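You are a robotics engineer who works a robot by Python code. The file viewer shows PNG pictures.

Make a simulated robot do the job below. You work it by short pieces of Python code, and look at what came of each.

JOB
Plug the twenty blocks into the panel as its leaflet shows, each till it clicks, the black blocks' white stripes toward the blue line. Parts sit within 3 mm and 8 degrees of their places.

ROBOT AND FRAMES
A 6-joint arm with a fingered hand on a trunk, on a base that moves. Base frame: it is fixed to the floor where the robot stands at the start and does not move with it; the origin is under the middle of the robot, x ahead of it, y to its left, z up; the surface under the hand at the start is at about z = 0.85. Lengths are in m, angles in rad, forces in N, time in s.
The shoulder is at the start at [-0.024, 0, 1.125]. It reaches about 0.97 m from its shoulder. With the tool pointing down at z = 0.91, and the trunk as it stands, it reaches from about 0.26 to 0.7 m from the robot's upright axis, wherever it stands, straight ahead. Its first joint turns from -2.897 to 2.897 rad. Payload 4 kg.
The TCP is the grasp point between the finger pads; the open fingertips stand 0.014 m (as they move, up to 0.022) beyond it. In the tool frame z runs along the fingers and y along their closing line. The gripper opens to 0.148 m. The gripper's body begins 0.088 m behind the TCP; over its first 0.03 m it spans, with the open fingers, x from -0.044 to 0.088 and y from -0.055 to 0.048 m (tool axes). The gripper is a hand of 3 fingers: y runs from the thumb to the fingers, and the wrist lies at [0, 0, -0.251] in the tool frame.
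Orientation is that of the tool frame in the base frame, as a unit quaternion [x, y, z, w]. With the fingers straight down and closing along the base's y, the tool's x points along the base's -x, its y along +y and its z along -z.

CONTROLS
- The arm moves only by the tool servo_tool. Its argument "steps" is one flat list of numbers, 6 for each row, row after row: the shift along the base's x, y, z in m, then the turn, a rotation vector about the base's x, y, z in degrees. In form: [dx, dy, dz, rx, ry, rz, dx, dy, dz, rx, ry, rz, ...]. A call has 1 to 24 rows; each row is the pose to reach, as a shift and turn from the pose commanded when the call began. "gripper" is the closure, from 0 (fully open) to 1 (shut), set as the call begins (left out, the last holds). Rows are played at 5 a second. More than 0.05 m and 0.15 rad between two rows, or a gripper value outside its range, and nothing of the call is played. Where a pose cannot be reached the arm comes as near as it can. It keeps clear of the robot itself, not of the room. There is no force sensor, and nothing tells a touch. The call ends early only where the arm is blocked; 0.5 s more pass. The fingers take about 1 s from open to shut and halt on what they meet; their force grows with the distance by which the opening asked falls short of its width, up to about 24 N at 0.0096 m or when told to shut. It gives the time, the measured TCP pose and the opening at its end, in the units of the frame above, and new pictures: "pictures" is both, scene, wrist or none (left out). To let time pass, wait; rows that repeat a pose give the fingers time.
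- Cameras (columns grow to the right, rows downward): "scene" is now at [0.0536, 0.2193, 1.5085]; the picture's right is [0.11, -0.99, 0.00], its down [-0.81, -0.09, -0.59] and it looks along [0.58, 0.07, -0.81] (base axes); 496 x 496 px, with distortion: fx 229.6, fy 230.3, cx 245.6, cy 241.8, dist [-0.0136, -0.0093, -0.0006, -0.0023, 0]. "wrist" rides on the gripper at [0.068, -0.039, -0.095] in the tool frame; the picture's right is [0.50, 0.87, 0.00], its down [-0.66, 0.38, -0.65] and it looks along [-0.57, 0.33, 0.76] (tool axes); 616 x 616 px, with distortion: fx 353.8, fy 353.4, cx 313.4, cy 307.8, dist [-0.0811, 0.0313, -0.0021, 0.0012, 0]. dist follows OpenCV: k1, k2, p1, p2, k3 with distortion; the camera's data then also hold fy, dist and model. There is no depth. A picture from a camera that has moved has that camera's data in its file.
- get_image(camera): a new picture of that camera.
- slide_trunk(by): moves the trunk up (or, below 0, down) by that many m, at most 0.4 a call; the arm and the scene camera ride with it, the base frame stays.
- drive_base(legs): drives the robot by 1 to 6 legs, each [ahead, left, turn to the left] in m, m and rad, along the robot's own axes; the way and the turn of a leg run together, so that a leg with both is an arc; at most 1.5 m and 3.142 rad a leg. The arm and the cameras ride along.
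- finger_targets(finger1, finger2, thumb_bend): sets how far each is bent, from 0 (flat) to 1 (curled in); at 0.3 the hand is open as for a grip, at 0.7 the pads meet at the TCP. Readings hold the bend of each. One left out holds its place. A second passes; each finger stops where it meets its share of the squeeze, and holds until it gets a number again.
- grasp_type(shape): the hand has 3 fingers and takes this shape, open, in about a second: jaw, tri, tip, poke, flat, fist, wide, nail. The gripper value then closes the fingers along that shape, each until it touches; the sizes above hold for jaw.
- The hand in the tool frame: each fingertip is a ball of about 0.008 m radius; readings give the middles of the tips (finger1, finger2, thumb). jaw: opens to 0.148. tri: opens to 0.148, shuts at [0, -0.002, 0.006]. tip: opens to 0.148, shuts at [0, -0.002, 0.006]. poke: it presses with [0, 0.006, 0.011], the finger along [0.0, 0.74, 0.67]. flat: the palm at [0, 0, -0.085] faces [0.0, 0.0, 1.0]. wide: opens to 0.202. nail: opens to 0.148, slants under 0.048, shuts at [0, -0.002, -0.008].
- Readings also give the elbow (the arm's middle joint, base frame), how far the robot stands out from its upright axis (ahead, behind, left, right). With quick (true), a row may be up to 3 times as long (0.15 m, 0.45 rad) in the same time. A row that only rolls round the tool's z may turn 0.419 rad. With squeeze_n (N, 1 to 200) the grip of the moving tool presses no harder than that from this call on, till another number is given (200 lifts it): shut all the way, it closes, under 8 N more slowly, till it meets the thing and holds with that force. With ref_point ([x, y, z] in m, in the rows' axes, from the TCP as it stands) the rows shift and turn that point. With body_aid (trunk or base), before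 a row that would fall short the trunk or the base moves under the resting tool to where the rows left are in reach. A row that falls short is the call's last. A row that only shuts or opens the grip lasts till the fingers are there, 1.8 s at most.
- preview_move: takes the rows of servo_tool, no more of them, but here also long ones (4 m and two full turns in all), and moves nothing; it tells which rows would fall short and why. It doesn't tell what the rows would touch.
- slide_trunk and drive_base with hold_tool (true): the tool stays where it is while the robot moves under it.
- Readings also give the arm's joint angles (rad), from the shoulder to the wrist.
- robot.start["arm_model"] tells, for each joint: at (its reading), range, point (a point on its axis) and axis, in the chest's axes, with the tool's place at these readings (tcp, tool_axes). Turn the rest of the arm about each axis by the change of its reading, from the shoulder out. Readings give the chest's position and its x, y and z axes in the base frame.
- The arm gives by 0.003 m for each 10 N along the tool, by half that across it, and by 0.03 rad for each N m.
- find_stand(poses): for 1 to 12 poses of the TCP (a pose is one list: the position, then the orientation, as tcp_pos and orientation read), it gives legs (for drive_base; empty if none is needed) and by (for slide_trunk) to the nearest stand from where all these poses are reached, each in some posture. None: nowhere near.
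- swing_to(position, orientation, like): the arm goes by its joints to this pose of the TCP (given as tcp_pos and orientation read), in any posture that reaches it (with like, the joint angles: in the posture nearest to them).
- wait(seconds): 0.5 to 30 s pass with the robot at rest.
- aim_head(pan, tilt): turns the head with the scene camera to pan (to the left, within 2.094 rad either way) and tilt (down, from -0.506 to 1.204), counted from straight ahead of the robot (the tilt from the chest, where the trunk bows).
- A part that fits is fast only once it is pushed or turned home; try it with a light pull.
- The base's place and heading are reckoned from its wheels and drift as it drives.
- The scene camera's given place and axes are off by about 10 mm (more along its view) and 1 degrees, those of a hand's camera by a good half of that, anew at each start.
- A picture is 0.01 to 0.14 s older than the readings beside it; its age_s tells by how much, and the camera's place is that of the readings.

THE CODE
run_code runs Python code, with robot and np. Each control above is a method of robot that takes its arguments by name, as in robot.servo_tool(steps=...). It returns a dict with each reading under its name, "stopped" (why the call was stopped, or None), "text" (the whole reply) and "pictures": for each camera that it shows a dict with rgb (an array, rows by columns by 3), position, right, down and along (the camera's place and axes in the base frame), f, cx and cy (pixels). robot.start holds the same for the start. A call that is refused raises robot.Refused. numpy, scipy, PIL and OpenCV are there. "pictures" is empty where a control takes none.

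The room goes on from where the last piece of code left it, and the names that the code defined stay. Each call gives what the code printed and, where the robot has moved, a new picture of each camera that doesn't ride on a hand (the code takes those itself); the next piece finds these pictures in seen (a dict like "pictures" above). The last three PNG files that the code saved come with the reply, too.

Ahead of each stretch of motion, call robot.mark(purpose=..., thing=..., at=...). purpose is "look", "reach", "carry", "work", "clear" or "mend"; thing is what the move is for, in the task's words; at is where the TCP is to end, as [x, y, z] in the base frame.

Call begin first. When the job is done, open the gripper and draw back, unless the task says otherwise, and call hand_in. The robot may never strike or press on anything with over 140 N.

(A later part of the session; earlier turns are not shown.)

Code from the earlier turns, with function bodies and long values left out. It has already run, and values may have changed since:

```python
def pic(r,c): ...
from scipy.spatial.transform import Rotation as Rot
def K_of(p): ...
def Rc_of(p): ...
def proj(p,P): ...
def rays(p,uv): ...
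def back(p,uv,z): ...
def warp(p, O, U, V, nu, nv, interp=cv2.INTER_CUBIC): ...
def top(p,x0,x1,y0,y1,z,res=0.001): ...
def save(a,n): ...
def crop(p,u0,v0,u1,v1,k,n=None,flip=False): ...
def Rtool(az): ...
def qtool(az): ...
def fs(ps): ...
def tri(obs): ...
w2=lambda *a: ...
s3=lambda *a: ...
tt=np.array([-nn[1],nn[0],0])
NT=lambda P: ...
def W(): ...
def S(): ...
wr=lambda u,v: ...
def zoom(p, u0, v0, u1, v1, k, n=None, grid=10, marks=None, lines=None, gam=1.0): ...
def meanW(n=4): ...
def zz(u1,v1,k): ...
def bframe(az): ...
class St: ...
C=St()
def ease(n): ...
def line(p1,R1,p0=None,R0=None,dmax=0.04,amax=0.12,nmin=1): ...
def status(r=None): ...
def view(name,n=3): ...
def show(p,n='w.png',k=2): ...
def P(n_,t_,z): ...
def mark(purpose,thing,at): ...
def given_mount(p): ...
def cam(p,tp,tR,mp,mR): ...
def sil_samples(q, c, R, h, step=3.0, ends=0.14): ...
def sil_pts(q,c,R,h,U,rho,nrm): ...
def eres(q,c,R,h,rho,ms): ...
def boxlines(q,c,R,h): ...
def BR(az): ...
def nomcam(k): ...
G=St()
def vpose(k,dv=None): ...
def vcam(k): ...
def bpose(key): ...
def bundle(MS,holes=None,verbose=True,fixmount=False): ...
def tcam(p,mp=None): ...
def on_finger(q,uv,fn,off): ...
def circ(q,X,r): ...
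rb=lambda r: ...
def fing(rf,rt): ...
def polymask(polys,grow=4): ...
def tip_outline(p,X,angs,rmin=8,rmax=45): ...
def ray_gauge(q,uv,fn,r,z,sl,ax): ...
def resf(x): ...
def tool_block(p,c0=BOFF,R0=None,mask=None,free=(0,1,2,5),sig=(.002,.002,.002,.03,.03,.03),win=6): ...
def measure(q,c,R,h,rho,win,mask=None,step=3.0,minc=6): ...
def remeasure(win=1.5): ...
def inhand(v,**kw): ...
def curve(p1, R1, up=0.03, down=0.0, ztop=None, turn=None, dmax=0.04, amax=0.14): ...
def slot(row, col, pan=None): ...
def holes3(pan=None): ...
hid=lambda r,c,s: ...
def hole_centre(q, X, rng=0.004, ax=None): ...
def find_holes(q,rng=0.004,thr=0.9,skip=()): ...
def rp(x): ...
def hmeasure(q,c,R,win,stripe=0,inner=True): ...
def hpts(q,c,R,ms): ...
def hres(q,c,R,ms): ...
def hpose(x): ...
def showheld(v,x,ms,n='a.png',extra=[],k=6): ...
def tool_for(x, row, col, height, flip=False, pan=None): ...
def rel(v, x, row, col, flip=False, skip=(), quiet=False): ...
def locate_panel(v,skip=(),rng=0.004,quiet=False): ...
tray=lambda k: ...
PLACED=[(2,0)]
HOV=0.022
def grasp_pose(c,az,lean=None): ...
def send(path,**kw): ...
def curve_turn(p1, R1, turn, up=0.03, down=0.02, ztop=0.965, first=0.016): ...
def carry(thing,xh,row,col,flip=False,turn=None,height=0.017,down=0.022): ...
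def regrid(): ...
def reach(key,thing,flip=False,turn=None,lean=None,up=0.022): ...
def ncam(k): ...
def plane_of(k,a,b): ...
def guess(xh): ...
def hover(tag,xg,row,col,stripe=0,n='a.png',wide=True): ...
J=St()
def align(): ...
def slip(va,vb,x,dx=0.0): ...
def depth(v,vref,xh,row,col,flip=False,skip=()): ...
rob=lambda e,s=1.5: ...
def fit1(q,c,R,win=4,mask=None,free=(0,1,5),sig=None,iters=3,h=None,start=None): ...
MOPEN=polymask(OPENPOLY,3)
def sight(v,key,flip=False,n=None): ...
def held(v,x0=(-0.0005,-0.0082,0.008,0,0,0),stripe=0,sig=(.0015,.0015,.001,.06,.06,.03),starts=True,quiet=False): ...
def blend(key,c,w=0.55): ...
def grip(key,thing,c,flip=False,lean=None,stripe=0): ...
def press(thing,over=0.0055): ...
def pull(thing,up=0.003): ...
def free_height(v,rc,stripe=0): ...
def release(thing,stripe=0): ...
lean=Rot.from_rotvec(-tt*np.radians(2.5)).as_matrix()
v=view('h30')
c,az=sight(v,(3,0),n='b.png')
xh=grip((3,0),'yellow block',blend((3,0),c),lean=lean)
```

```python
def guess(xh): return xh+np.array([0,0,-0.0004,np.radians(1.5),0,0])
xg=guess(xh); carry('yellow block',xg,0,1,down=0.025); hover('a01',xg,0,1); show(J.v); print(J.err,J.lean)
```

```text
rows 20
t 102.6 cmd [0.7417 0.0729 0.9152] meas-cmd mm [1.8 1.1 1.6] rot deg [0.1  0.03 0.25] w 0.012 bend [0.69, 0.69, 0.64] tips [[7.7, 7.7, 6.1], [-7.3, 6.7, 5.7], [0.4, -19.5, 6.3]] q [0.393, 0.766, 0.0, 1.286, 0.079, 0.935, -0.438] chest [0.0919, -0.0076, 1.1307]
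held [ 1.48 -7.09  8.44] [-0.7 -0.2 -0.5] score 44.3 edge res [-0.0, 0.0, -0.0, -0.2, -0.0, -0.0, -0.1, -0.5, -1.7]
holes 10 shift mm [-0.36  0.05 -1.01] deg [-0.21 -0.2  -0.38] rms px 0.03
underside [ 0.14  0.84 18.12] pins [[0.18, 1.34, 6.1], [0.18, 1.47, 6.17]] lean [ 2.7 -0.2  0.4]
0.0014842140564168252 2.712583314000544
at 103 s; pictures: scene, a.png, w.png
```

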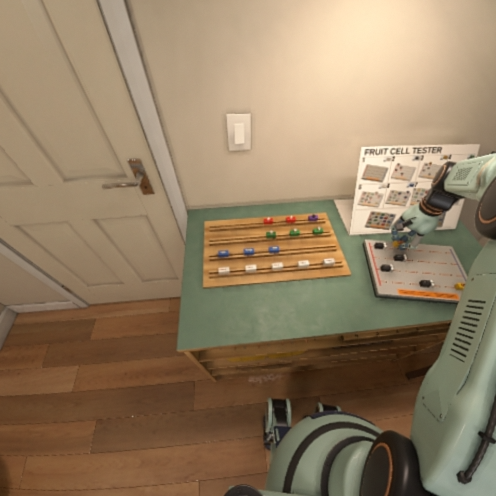

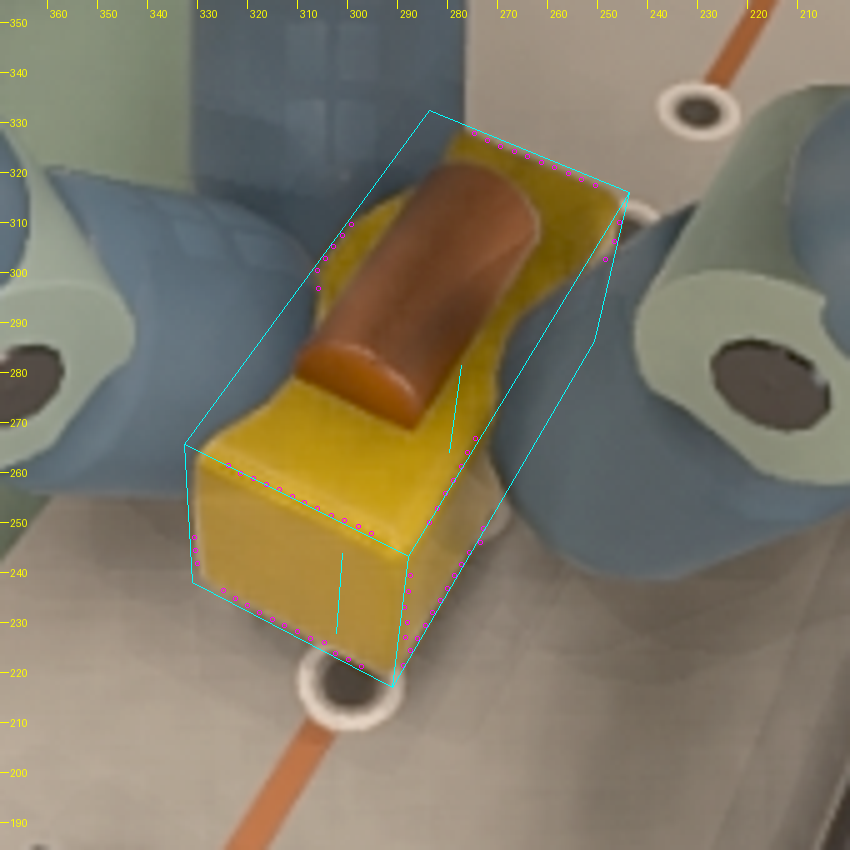

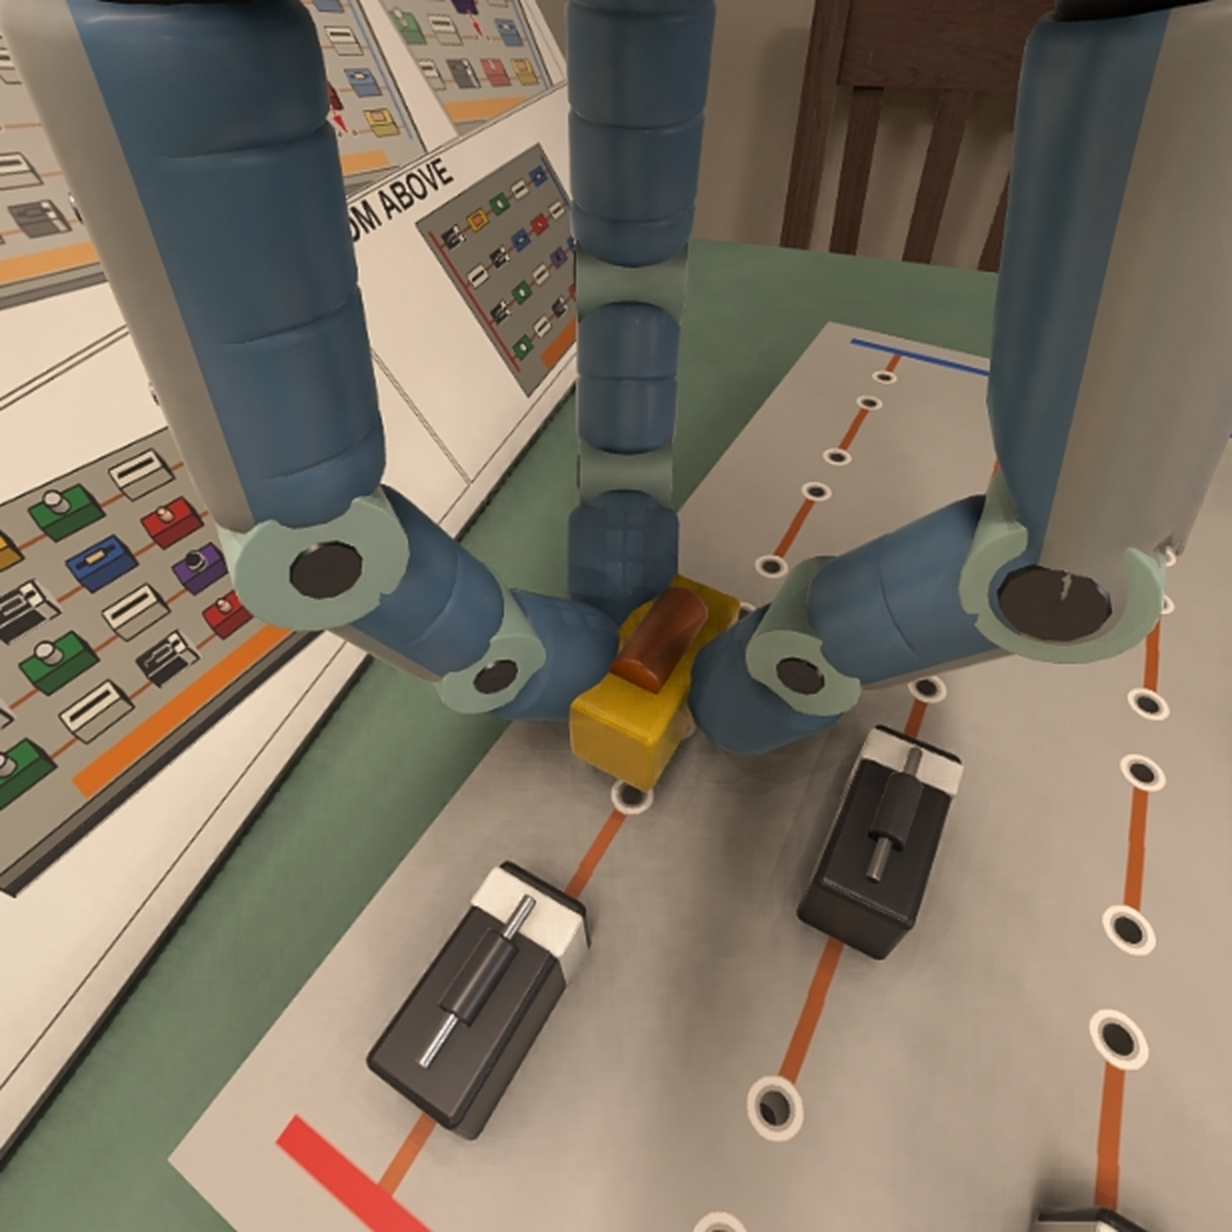

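```python
def plug(thing):
    ok=press(thing) and pull(thing)
    if not ok: raise RuntimeError('not fast')
    release(thing,J.stripe)
plug('yellow block')
```

```text
t 104.5 cmd [0.7417 0.0728 0.8913] meas-cmd mm [1.5 1.4 3.5] rot deg [ 0.06 -0.15  0.16] w 0.0147 bend [0.67, 0.68, 0.65] tips [[9.2, 8.4, 6.4], [-9.1, 7.7, 5.8], [-0.5, -20.7, 7.0]] q [0.384, 0.827, 0.0, 1.23, 0.058, 0.97, -0.41] chest [0.0912, -0.0091, 1.1295]
underside [-0.3   0.23 -2.51] pins [[-0.28, 0.28, -14.53], [-0.28, 0.26, -14.5]] lean [ 0.2 -0.1 -0.1]
slip px [-2.1   6.05] -> up, across mm [ 3.14 -0.38] match 0.71
  => underside now 0.63 across -0.15
underside [-0.46 -0.4  -1.95] pins [[-0.46, -0.38, -13.95], [-0.46, -0.4, -13.95]] lean [ 0.   0.  -0.1]
slip px [-0.38  5.93] -> up, across mm [2.47 0.29] match 0.71
  => underside now 0.53 across -0.11
FAST
let go (0, 1) underside [-0.1  -0.12  0.56] lean [-0.6 -0.  -0.4] 58 holes 12
at 106 s; pictures: scene, b.png
```

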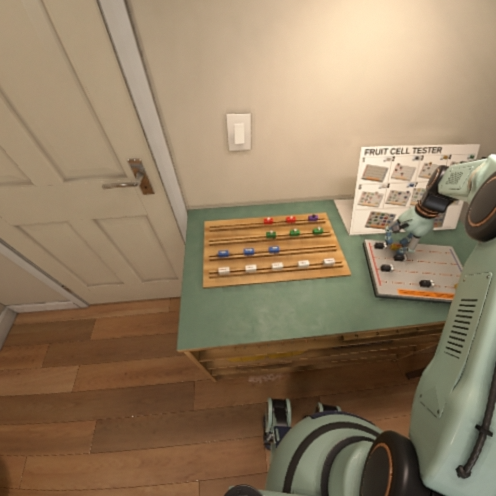

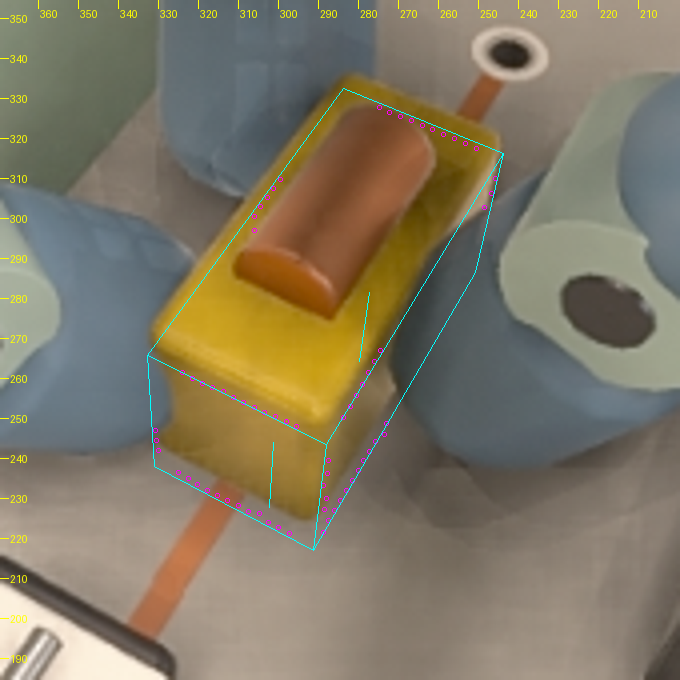

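```python
def depth(v,vref,xh,row,col,flip=False,skip=()):
    _,bot,pins,ang=rel(v,xh,row,col,flip,skip,quiet=True); s=slip(vref,v,xh,-bot[0]); J.slip=s[0]; J.bot=bot
    print('  => underside now',round((bot[2]+s[0])*1e3,2),'across',round((bot[1]+s[1])*1e3,2)); return bot[2]+s[0]
def pull(thing):
    T=J.T; s0=J.slip; up=0.003-0.7*np.clip(s0,0,0.005); send([T(up-0.003),T(up)])
    v=view('e%d%d'%J.rc); h=depth(v,J.v,J.x,*J.rc,False,PLACED); showheld(v,J.x,J.ms,'b.png',k=4)
    ok=h-J.hd<0.0007; print('FAST' if ok else 'CAME ALONG?','arm gave',round((up-J.bot[2])*1e3,1),'block sank in grip',round((s0-J.slip)*1e3,1))
    if ok: PLACED.append(J.rc)
    return ok
def guess(xh): return xh+np.array([0,0,-0.0004,np.radians(0.7),0,0])
def fetch(key,thing,rc,lean=None):
    reach(key,thing,lean=lean,up=0.026)
    v=view('h%d%d'%key); c,az=sight(v,key,n='b.png')
    assert np.linalg.norm(c-tray(key))<0.003
    J.xh=xh=grip(key,thing,blend(key,c),lean=lean)
    assert xh is not None and C.last['width']>0.0095 and abs(xh[3])<0.15
    xg=guess(xh); carry(thing,xg,*rc,down=0.025); hover('a%d%d'%rc,xg,*rc); show(J.v); print('err',round(J.err*1e3,2),'lean',round(J.lean,1))
fetch((2,4),'green block',(0,2))
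```

```text
rows 11
t 108.9 cmd [0.6602 0.3261 0.9156] meas-cmd mm [-1.   0.9  1. ] rot deg [-0.01  0.26 -0.05] w 0.0271 bend [0.62, 0.62, 0.6] tips [[20.1, 10.6, 5.9], [-18.1, 12.1, 5.9], [-0.7, -26.7, 6.0]] q [-0.045, 0.784, 0.0, 1.229, -0.003, 0.998, -0.155] chest [0.0906, -0.0077, 1.1307]
sight (2, 4) off (right, away, up) mm [ 0.48  1.02 -0.41] az 40.0 score 31.4 46 in tool [-0.5 -6.2 31.9]
sight (2, 4) off (right, away, up) mm [ 0.83  0.87 -0.44] az 39.9 score 35.4 54 in tool [-0.6 -6.9  9.9]
t 110.9 cmd [0.6608 0.3263 0.8936] meas-cmd mm [-1.   1.5  0.8] rot deg [-0.01  0.26 -0.05] w 0.0123 bend [0.67, 0.67, 0.65] tips [[8.9, 8.1, 7.4], [-9.4, 8.7, 7.5], [-0.2, -17.1, 6.3]] q [-0.045, 0.819, 0.0, 1.232, -0.003, 0.963, -0.155] chest [0.0915, -0.0075, 1.1297]
held [-0.36 -5.66  9.77] [ 1.2  0.2 -0.3] score 35.5 edge res [-0.1, 0.0, 0.5, -0.2, 0.1, -0.0, -0.9, -1.0, 1.8]
rows 13
t 113.9 cmd [0.7651 0.0263 0.916 ] meas-cmd mm [-0.2  1.1 -0.2] rot deg [-0.18  0.07  0.29] w 0.0122 bend [0.66, 0.66, 0.65] tips [[9.3, 9.3, 7.9], [-10.7, 9.2, 8.1], [-0.3, -16.4, 5.9]] q [0.468, 0.827, 0.0, 1.171, 0.082, 0.995, -0.515] chest [0.0917, -0.0075, 1.1297]
held [-0.54 -4.9  10.12] [ 5.2 -0.2 -2.3] score 29.5 edge res [-0.0, 0.1, 0.2, 1.3, 0.1, 0.0, 0.0, 1.1, 0.8]
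holes 10 shift mm [-0.1  -0.05  0.08] deg [ 0.12 -0.14 -0.38] rms px 0.03
underside [ 0.3   0.36 16.23] pins [[0.41, -0.77, 4.2], [0.39, 0.05, 4.31]] lean [-3.4 -0.4  2.5]
err 0.87 lean 3.4
at 114 s; pictures: scene, c.png, a.png, w.png
```

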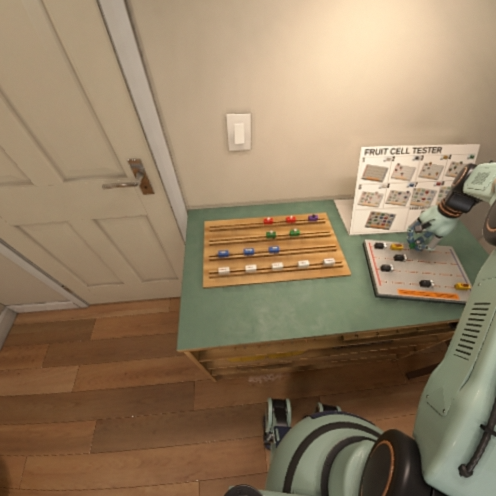

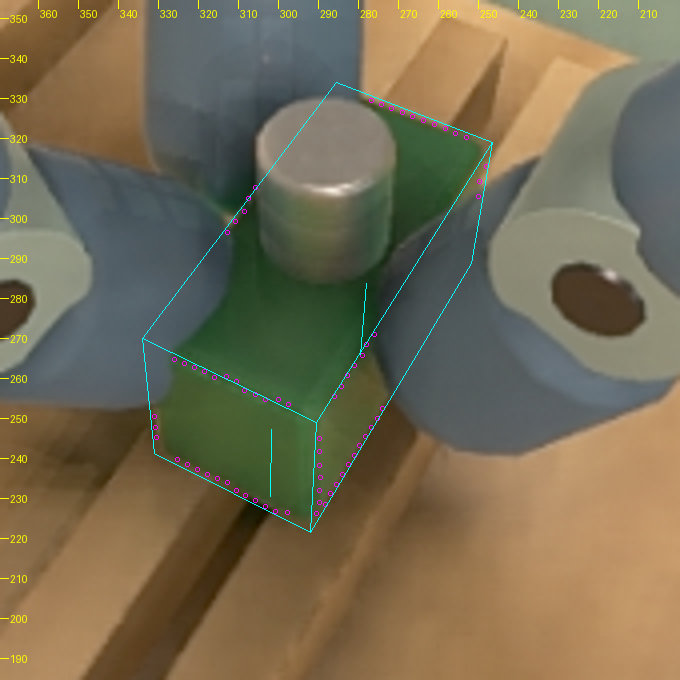

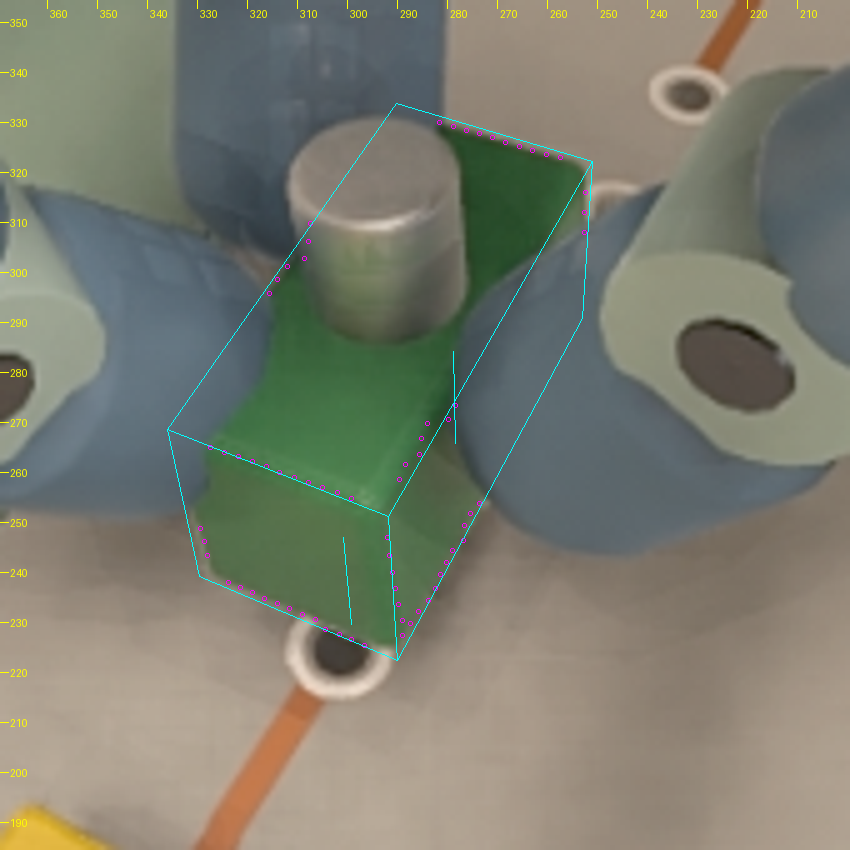

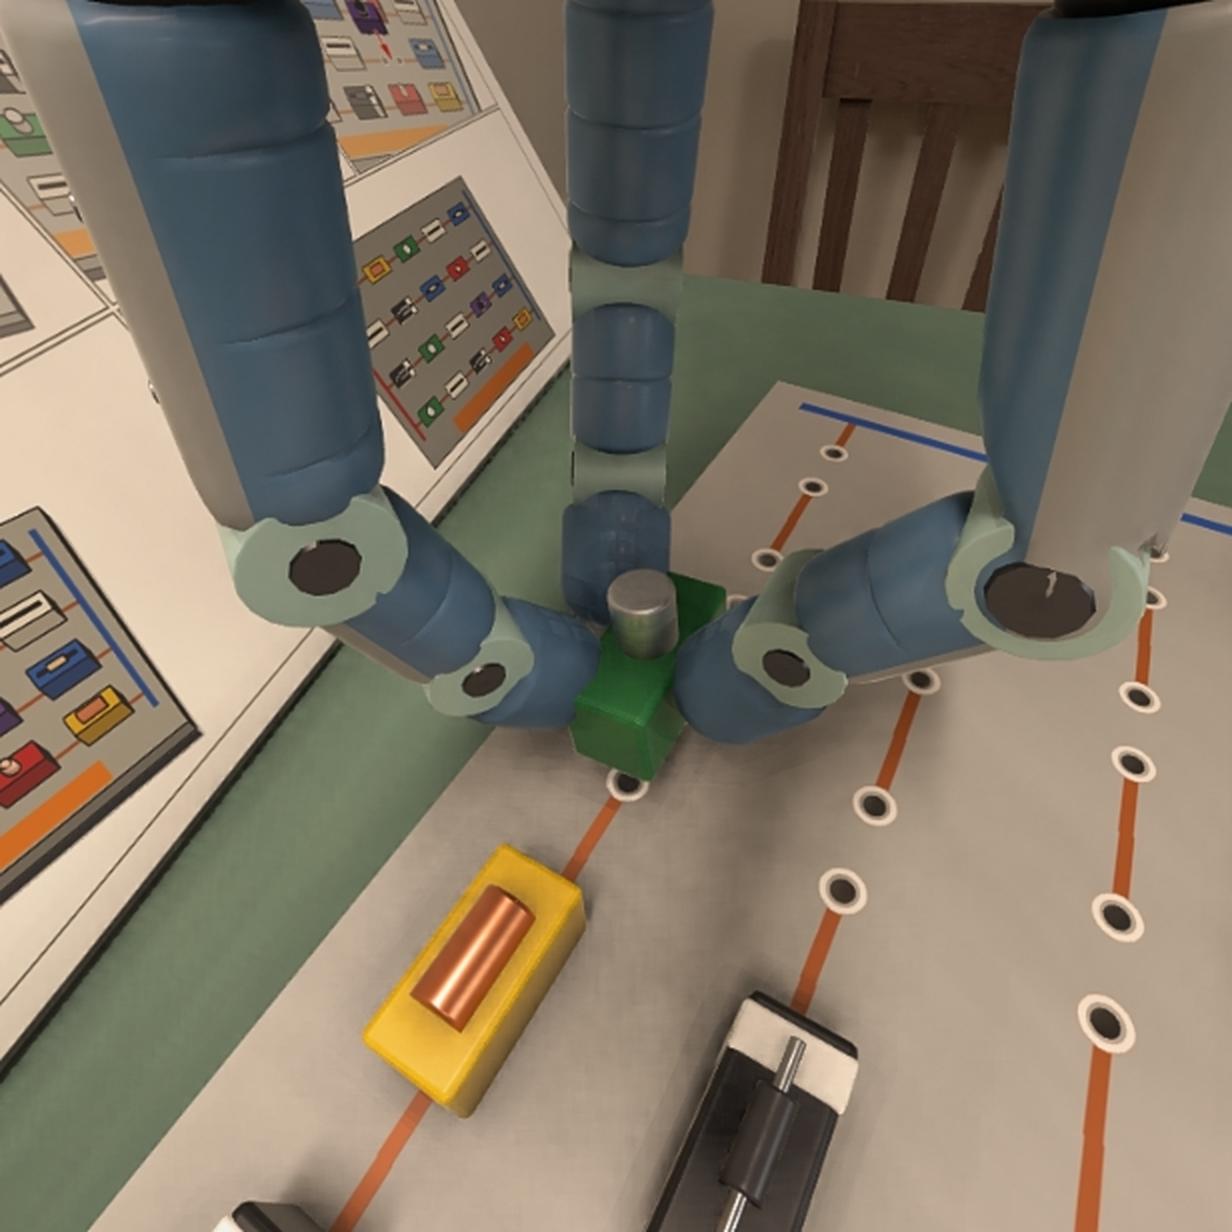

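```python
plug('green block')
fetch((2,3),'green block',(2,1))
```

```text
t 115.7 cmd [0.7639 0.0257 0.8945] meas-cmd mm [1.2 1.  3.8] rot deg [-0.23 -0.38  0.11] w 0.013 bend [0.67, 0.66, 0.65] tips [[10.7, 7.9, 8.0], [-11.1, 9.8, 8.5], [0.3, -17.7, 6.6]] q [0.478, 0.813, 0.0, 1.264, 0.134, 0.864, -0.517] chest [0.0914, -0.0088, 1.1304]
underside [-0.35  0.13 -1.05] pins [[-0.31, 0.25, -13.07], [-0.31, 0.17, -13.02]] lean [ 0.4 -0.2 -0.3]
slip px [-2.42  3.24] -> up, across mm [ 1.67 -0.81] match 0.78
  => underside now 0.62 across -0.68
underside [-0.67  1.63 -1.34] pins [[-0.66, 1.73, -13.34], [-0.66, 1.64, -13.33]] lean [ 0.3 -0.  -0.3]
slip px [-7.3   2.99] -> up, across mm [ 2.   -2.51] match 0.78
  => underside now 0.66 across -0.89
FAST arm gave 3.2 block sank in grip -0.3
let go (0, 2) underside [-0.06  0.    0.29] lean [ 0.1  0.1 -0.4] 46 holes 8
rows 14
t 121.1 cmd [0.6062 0.3913 0.9156] meas-cmd mm [-0.5  1.6  0.2] rot deg [-0.2  -0.16  0.16] w 0.028 bend [0.62, 0.62, 0.6] tips [[20.0, 12.3, 5.9], [-19.2, 11.3, 6.1], [0.0, -26.6, 6.6]] q [-0.187, 0.761, 0.0, 1.279, -0.035, 0.969, -0.002] chest [0.0905, -0.0083, 1.1305]
sight (2, 3) off (right, away, up) mm [ 0.22  0.46 -0.53] az 40.0 score 36.0 55 in tool [-0.2 -6.7 32. ]
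sight (2, 3) off (right, away, up) mm [ 0.37 -1.07 -0.48] az 39.9 score 32.7 43 in tool [-0.3 -8.5 10. ]
t 123.4 cmd [0.6064 0.3914 0.8936] meas-cmd mm [1.4 2.1 0.2] rot deg [-0.2  -0.16  0.2 ] w 0.0137 bend [0.67, 0.68, 0.65] tips [[10.2, 7.7, 7.5], [-8.8, 8.5, 5.7], [0.6, -18.7, 7.7]] q [-0.185, 0.799, 0.0, 1.276, -0.033, 0.934, -0.002] chest [0.0903, -0.0083, 1.1305]
held [-0.21 -6.9   9.88] [ 0.7 -0.2 -0. ] score 39.5 edge res [0.1, 0.0, 0.2, -0.1, 0.1, -0.0, 0.0, -1.3, 1.3]
rows 14
t 126.6 cmd [0.6637 0.0323 0.9161] meas-cmd mm [-0.7 -0.4  0.3] rot deg [ 0.19  0.11 -0.05] w 0.0137 bend [0.67, 0.68, 0.65] tips [[8.9, 9.5, 6.1], [-9.9, 8.3, 6.0], [0.2, -18.4, 6.4]] q [0.456, 0.586, 0.0, 1.656, 0.105, 0.764, -0.534] chest [0.0905, -0.0082, 1.1305]
held [-0.85 -6.2   9.96] [-0.5 -1.1  1. ] score 34.8 edge res [-0.2, 0.1, 1.5, 0.7, 0.0, 0.0, -0.1, -0.5, 0.2]
holes 14 shift mm [0.97 1.35 0.22] deg [-0.14 -0.23 -0.03] rms px 0.04
underside [ 1.42 -0.55 16.34] pins [[1.56, -0.03, 4.24], [1.56, -0.35, 4.44]] lean [ 1.7 -0.6 -1. ]
err 1.6 lean 1.7
at 127 s; pictures: scene, c.png, a.png, w.png
```

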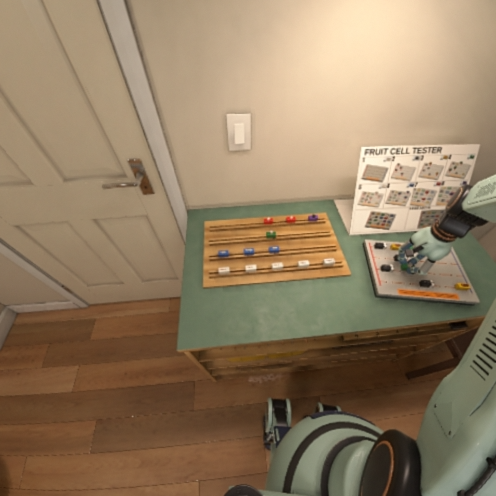

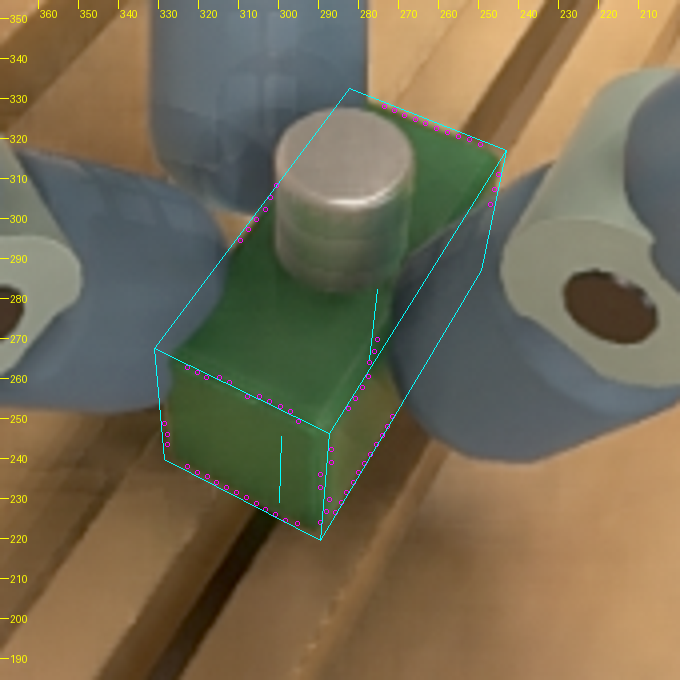

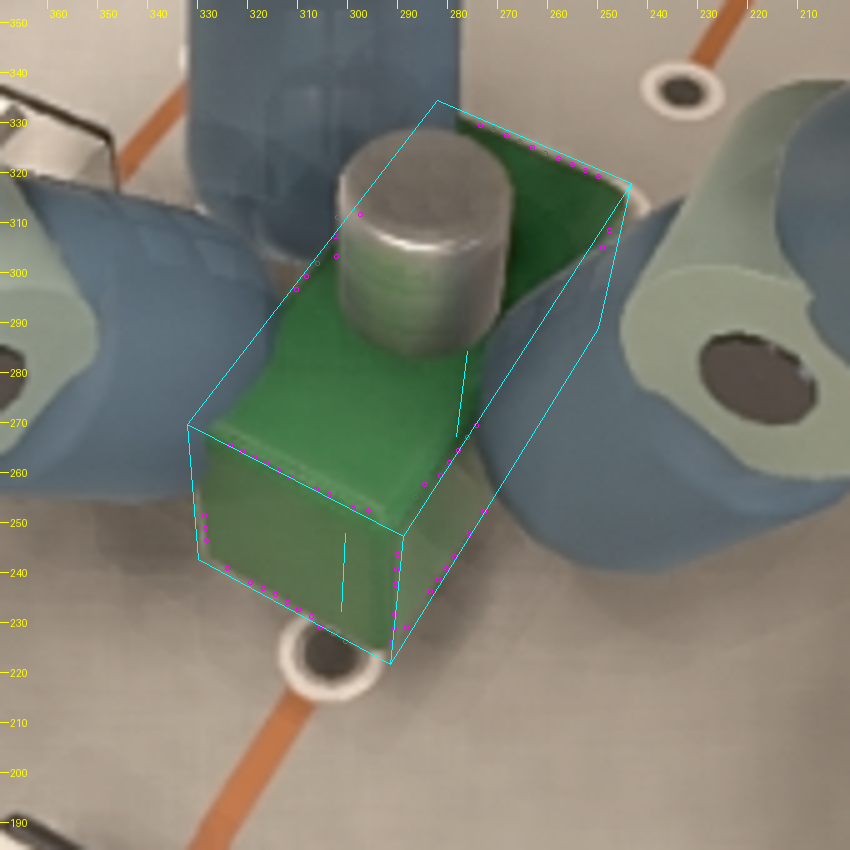

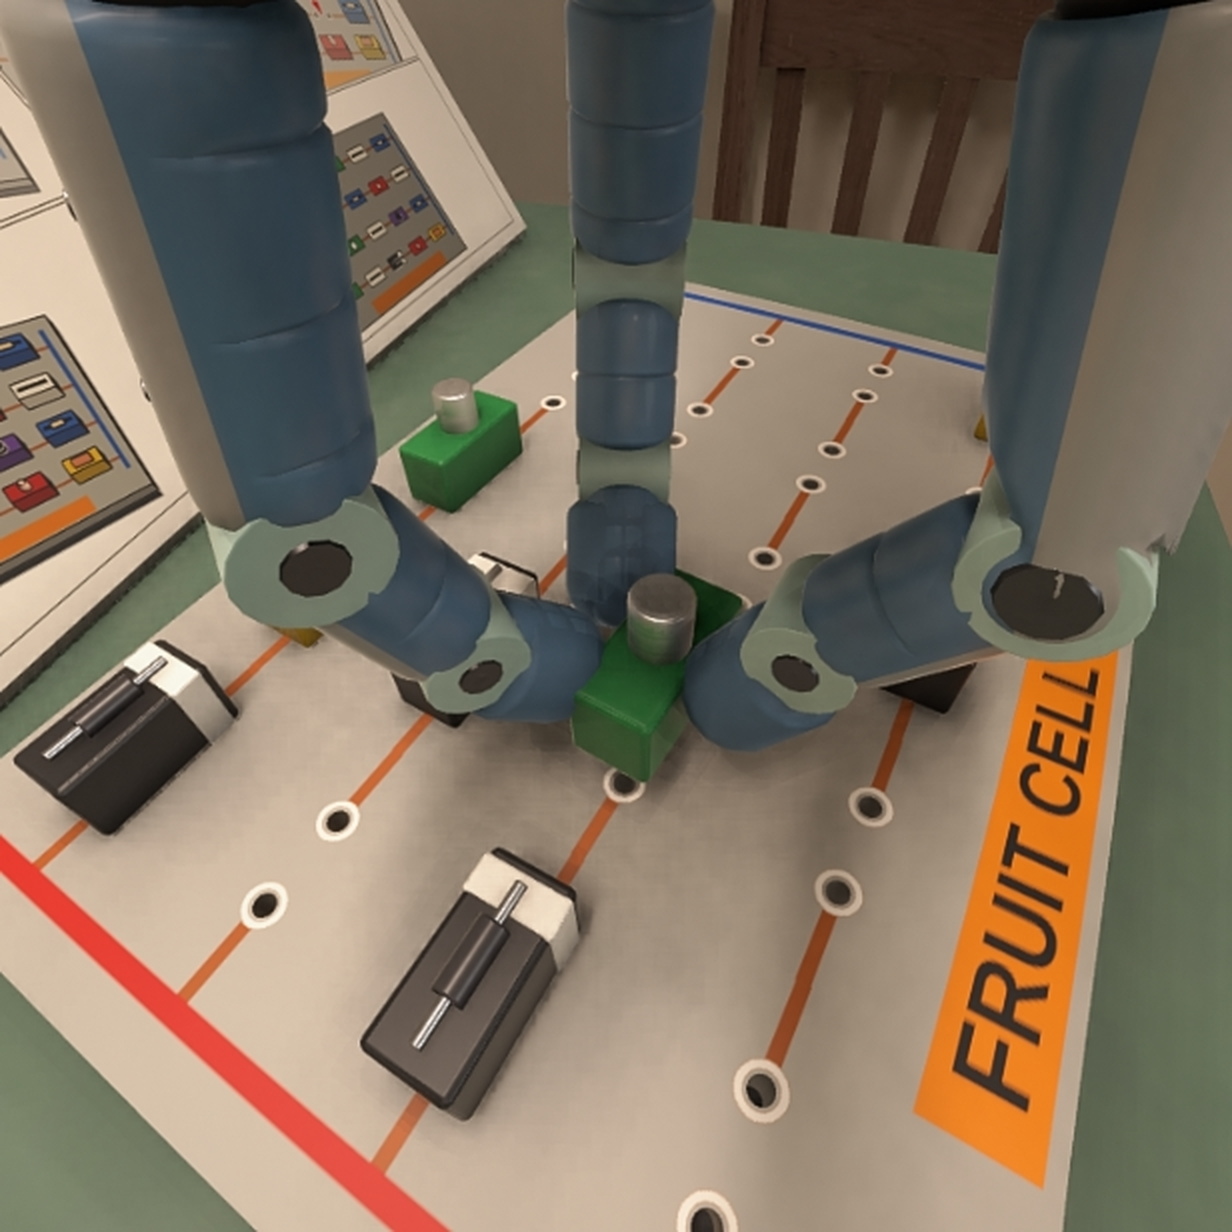

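```python
plug('green block')
fetch((2,2),'green block',(3,0))
```

```text
t 128.3 cmd [0.6641 0.034  0.8941] meas-cmd mm [0.3 2.2 3.9] rot deg [-0.12 -0.43  0.18] w 0.0133 bend [0.69, 0.67, 0.64] tips [[6.2, 7.1, 6.2], [-11.5, 6.2, 6.1], [0.3, -20.1, 7.6]] q [0.443, 0.635, 0.0, 1.623, 0.091, 0.773, -0.531] chest [0.0894, -0.0078, 1.1299]
underside [-0.76  1.9  -1.25] pins [[-0.67, 1.93, -13.32], [-0.68, 1.97, -13.18]] lean [ 0.2 -0.4  0.1]
slip px [-8.03  2.24] -> up, across mm [ 2.08 -2.54] match 0.86
  => underside now 0.83 across -0.64
underside [-0.82  1.55  0.27] pins [[-0.74, 1.56, -11.79], [-0.74, 1.6, -11.67]] lean [ 0.1 -0.3  0.1]
slip px [-6.62 -0.38] -> up, across mm [ 0.29 -2.09] match 0.86
  => underside now 0.56 across -0.54
FAST arm gave 1.3 block sank in grip 1.8
let go (2, 1) underside [-0.03 -0.09  0.35] lean [-0.   0.3 -0.5] 55 holes 17
rows 15
t 133.4 cmd [0.5521 0.4565 0.9156] meas-cmd mm [-0.5  1.2  0.9] rot deg [-0.21  0.1   0.2 ] w 0.0276 bend [0.62, 0.62, 0.6] tips [[19.7, 10.9, 6.5], [-20.4, 10.5, 5.8], [0.1, -26.5, 5.6]] q [-0.325, 0.782, 0.0, 1.25, -0.054, 0.99, 0.145] chest [0.0917, -0.0086, 1.1294]
sight (2, 2) off (right, away, up) mm [ 0.72  0.92 -0.04] az 39.8 score 45.2 56 in tool [-0.7 -6.3 31.5]
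sight (2, 2) off (right, away, up) mm [-0.72 -0.64  0.3 ] az 39.7 score 41.7 58 in tool [ 1.1 -8.3  9.2]
t 135.7 cmd [0.5528 0.4566 0.8936] meas-cmd mm [ 1.6  1.2 -0. ] rot deg [-0.16  0.2   0.2 ] w 0.0132 bend [0.68, 0.68, 0.64] tips [[8.6, 7.0, 6.3], [-9.3, 6.0, 5.4], [-0.4, -19.7, 5.4]] q [-0.319, 0.819, 0.0, 1.248, -0.054, 0.953, 0.141] chest [0.0917, -0.0086, 1.1294]
held [ 1.04 -7.68  8.61] [-1.  -0.2  0.8] score 40.1 edge res [-0.1, -0.0, -0.1, -0.1, 0.1, -0.0, 0.4, -0.6, -0.5]
rows 15
t 139.1 cmd [0.6009 0.0583 0.9146] meas-cmd mm [-1.5  1.6 -1.2] rot deg [-0.02  0.19  0.25] w 0.0129 bend [0.69, 0.69, 0.64] tips [[8.2, 7.6, 5.4], [-8.9, 6.1, 5.0], [-0.4, -19.7, 5.4]] q [0.386, 0.48, 0.0, 1.871, 0.082, 0.677, -0.471] chest [0.0917, -0.0087, 1.1294]
held [ 0.82 -7.66  8.41] [-2.9  0.1  0.8] score 38.8 edge res [0.1, 0.0, 0.9, -0.7, 0.2, -0.1, -0.1, -1.3, -1.2]
holes 11 shift mm [ 1.18 -0.33  1.75] deg [-0.05 -0.29 -0.23] rms px 0.03
underside [-0.71 -0.54 15.09] pins [[-0.81, -0.07, 3.18], [-0.81, -0.0, 3.02]] lean [2.4 0.5 0.2]
err 0.81 lean 2.4
at 139 s; pictures: scene, c.png, a.png, w.png
```

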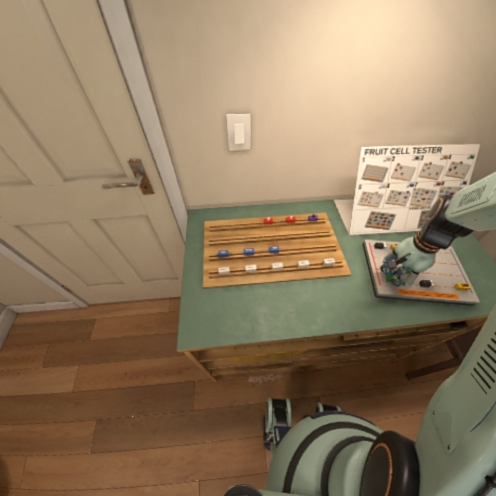

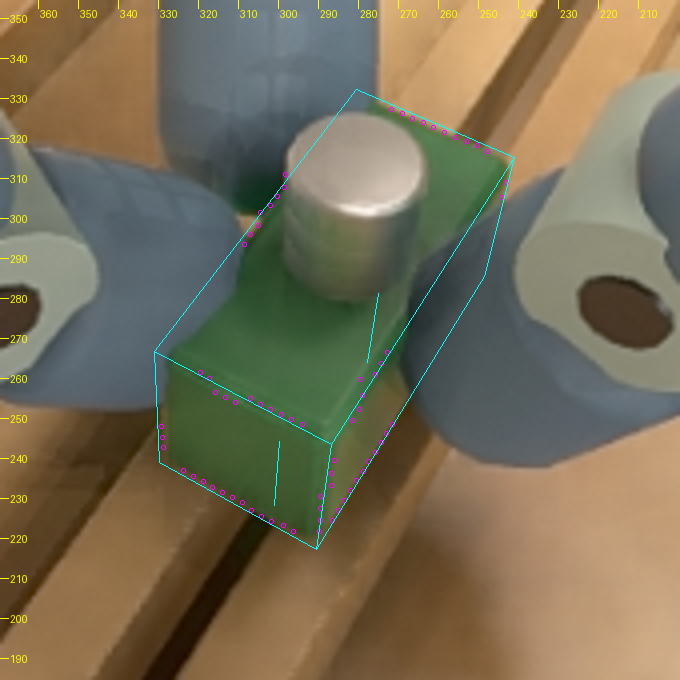

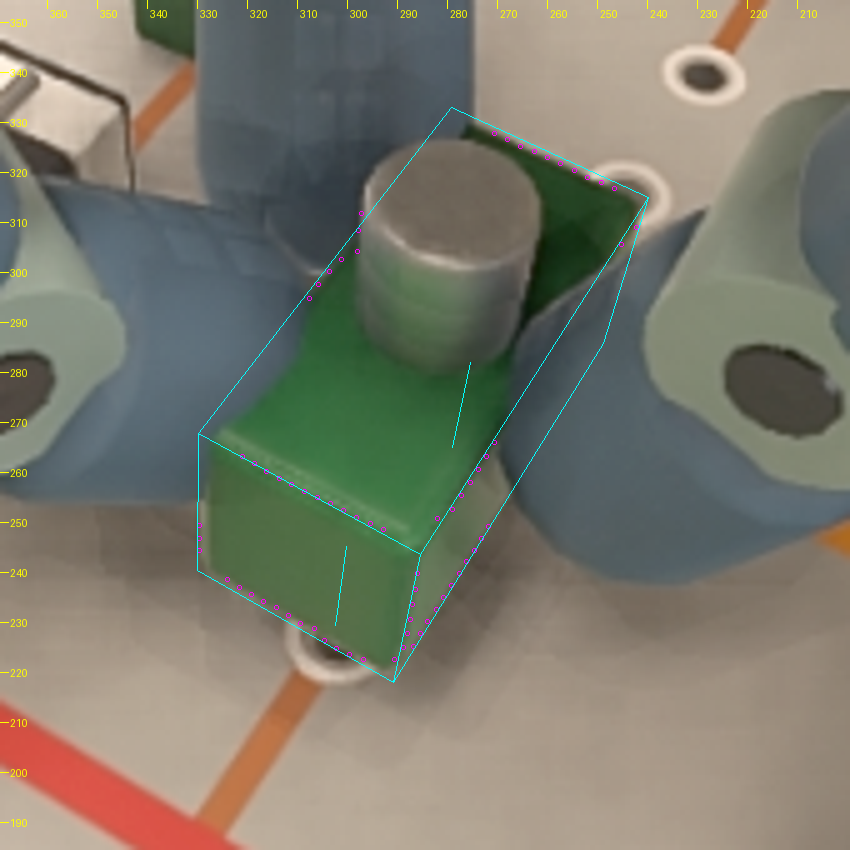

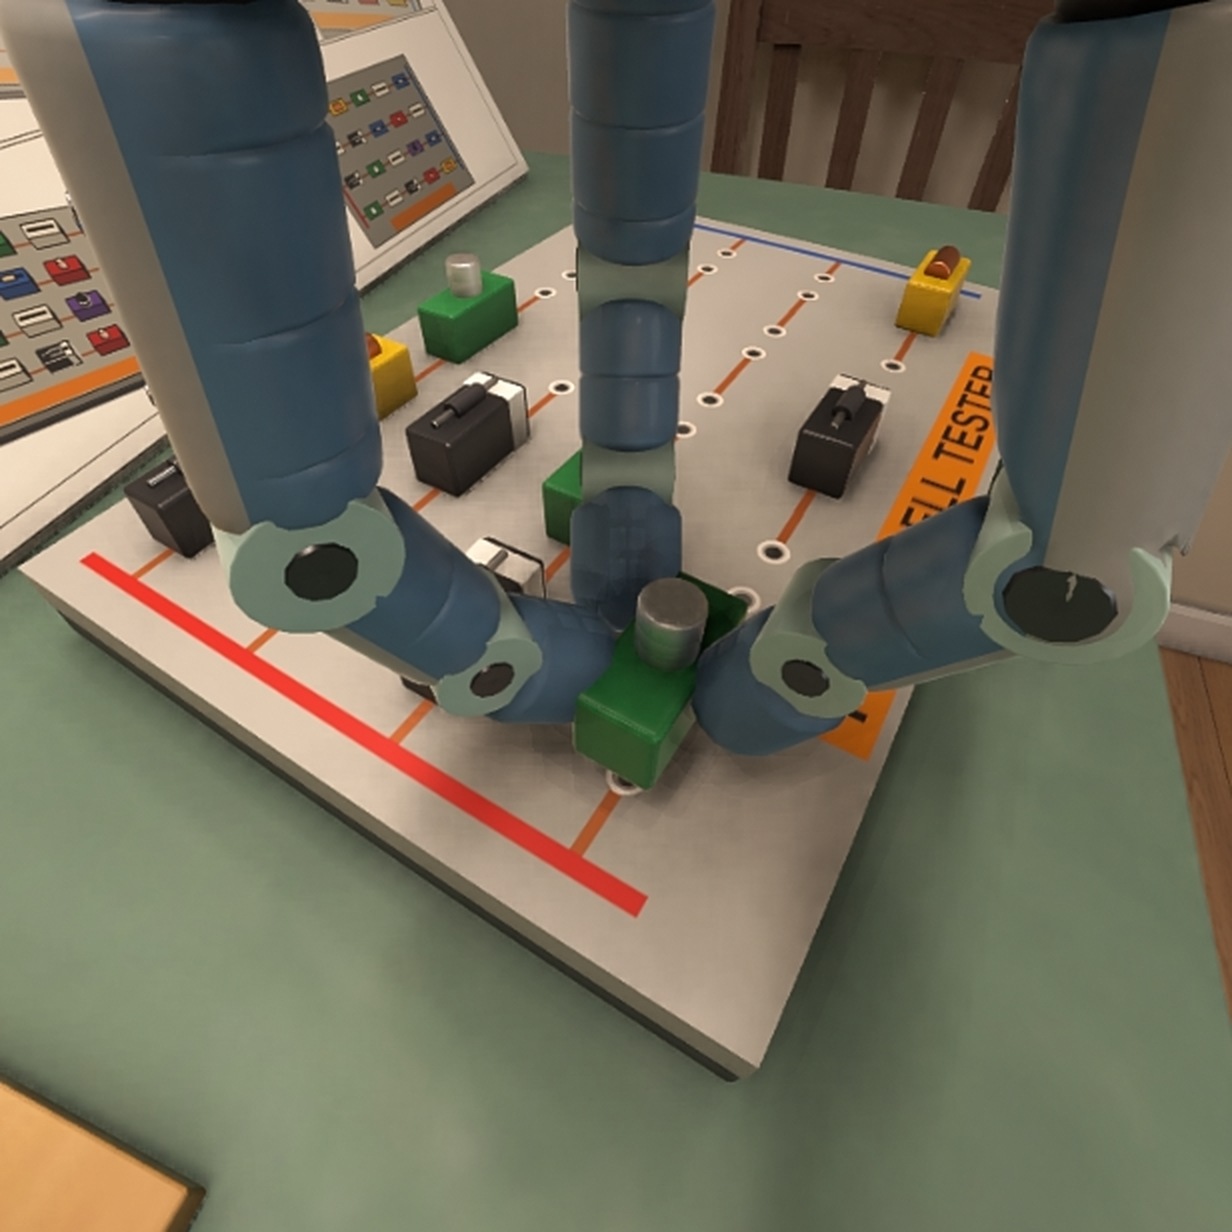

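```python
def retilt(deg):
    x0=J.x.copy(); x0[3]=np.radians(deg)
    J.x,J.ms=held(J.v,x0=x0,stripe=0,starts=False,sig=(.0007,.0007,.0005,.003,.015,.015)); J.T,bot,pins,ang=rel(J.v,J.x,*J.rc,False,PLACED)
    J.lean=np.abs(ang).max(); J.err=max(np.linalg.norm(p[:2]) for p in pins)
retilt(-1.6)
plug('green block')
fetch((0,4),'white block',(0,3))
```

```text
held [ 0.54 -7.57  8.8 ] [-1.7 -0.2  1.2] score 38.0 edge res [0.2, -0.0, 0.6, 0.9, -0.1, 0.1, -0.1, -2.1, -1.6]
holes 11 shift mm [ 1.18 -0.33  1.75] deg [-0.05 -0.29 -0.23] rms px 0.03
underside [-0.37 -0.63 14.69] pins [[-0.41, -0.36, 2.72], [-0.41, -0.41, 2.67]] lean [ 1.2  0.2 -0.2]
t 140.8 cmd [0.602  0.0584 0.8942] meas-cmd mm [-1.8  0.9  2.9] rot deg [ 0.01  0.14 -0.08] w 0.0137 bend [0.67, 0.67, 0.66] tips [[10.3, 8.2, 5.8], [-11.0, 7.7, 5.9], [-0.1, -18.5, 7.2]] q [0.379, 0.522, 0.0, 1.852, 0.066, 0.67, -0.454] chest [0.0901, -0.0081, 1.1288]
underside [ 0.54 -0.68 -0.52] pins [[0.55, -0.63, -12.53], [0.55, -0.7, -12.52]] lean [ 0.1 -0.  -0.2]
slip px [2.69 1.9 ] -> up, across mm [1.04 0.83] match 0.86
  => underside now 0.52 across 0.14
underside [0.21 1.15 0.91] pins [[0.2, 1.23, -11.08], [0.2, 1.17, -11.09]] lean [ 0.2  0.1 -0.2]
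slip px [-1.92 -2.36] -> up, across mm [-0.43 -0.89] match 0.9
  => underside now 0.49 across 0.26
FAST arm gave 1.4 block sank in grip 1.5
let go (3, 0) underside [ 0.08 -0.03  0.25] lean [-0.2 -0.3  0.1] 53 holes 14
rows 9
t 145.0 cmd [0.5606 0.2435 0.9156] meas-cmd mm [ 0.1 -0.1 -0.1] rot deg [-0.16  0.2  -0.05] w 0.0276 bend [0.62, 0.62, 0.6] tips [[19.2, 10.6, 6.9], [-19.9, 10.7, 5.6], [0.7, -26.2, 6.2]] q [-0.007, 0.497, 0.0, 1.81, -0.003, 0.705, -0.195] chest [0.0917, -0.008, 1.1286]
sight (0, 4) off (right, away, up) mm [0.76 0.07 0.38] az 39.7 score 49.4 52 in tool [-0.8 -7.1 31.1]
sight (0, 4) off (right, away, up) mm [ 0.72 -1.77  0.23] az 39.7 score 58.1 62 in tool [-0.3 -9.   9.3]
t 147.1 cmd [0.5609 0.2432 0.8936] meas-cmd mm [-0.5  2.6  0.1] rot deg [-0.1   0.05 -0.05] w 0.0126 bend [0.68, 0.67, 0.65] tips [[9.0, 8.3, 7.5], [-9.1, 8.4, 7.3], [-0.1, -19.1, 6.7]] q [-0.005, 0.541, 0.0, 1.81, -0.002, 0.661, -0.195] chest [0.0913, -0.0082, 1.1286]
held [-0.38 -7.03  9.4 ] [ 1.4  0.2 -0.8] score 45.1 edge res [-0.2, 0.0, 0.1, 0.2, 0.0, -0.0, 0.0, -0.7, 0.6]
rows 14
t 150.2 cmd [ 0.792  -0.0204  0.9157] meas-cmd mm [1.1 0.2 1.1] rot deg [0.25 0.14 0.15] w 0.0123 bend [0.67, 0.68, 0.65] tips [[10.4, 8.9, 7.0], [-8.2, 10.4, 7.0], [0.3, -18.0, 6.1]] q [0.543, 0.916, 0.0, 0.998, 0.099, 1.082, -0.579] chest [0.0917, -0.0082, 1.1286]
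held [ 0.07 -6.06  8.94] [ 4.2  0.  -4.4] score 41.1 edge res [-0.2, -0.0, -0.3, 0.2, -0.0, 0.0, 0.1, -1.0, 0.9]
holes 8 shift mm [0.14 0.05 0.07] deg [-0.3  -0.24 -0.26] rms px 0.05
underside [-0.5   0.48 17.05] pins [[-0.48, -0.6, 5.08], [-0.52, 0.67, 5.03]] lean [-2.1  0.1  3.9]
err 0.85 lean 3.9
at 150 s; pictures: scene, c.png, a.png, w.png
```

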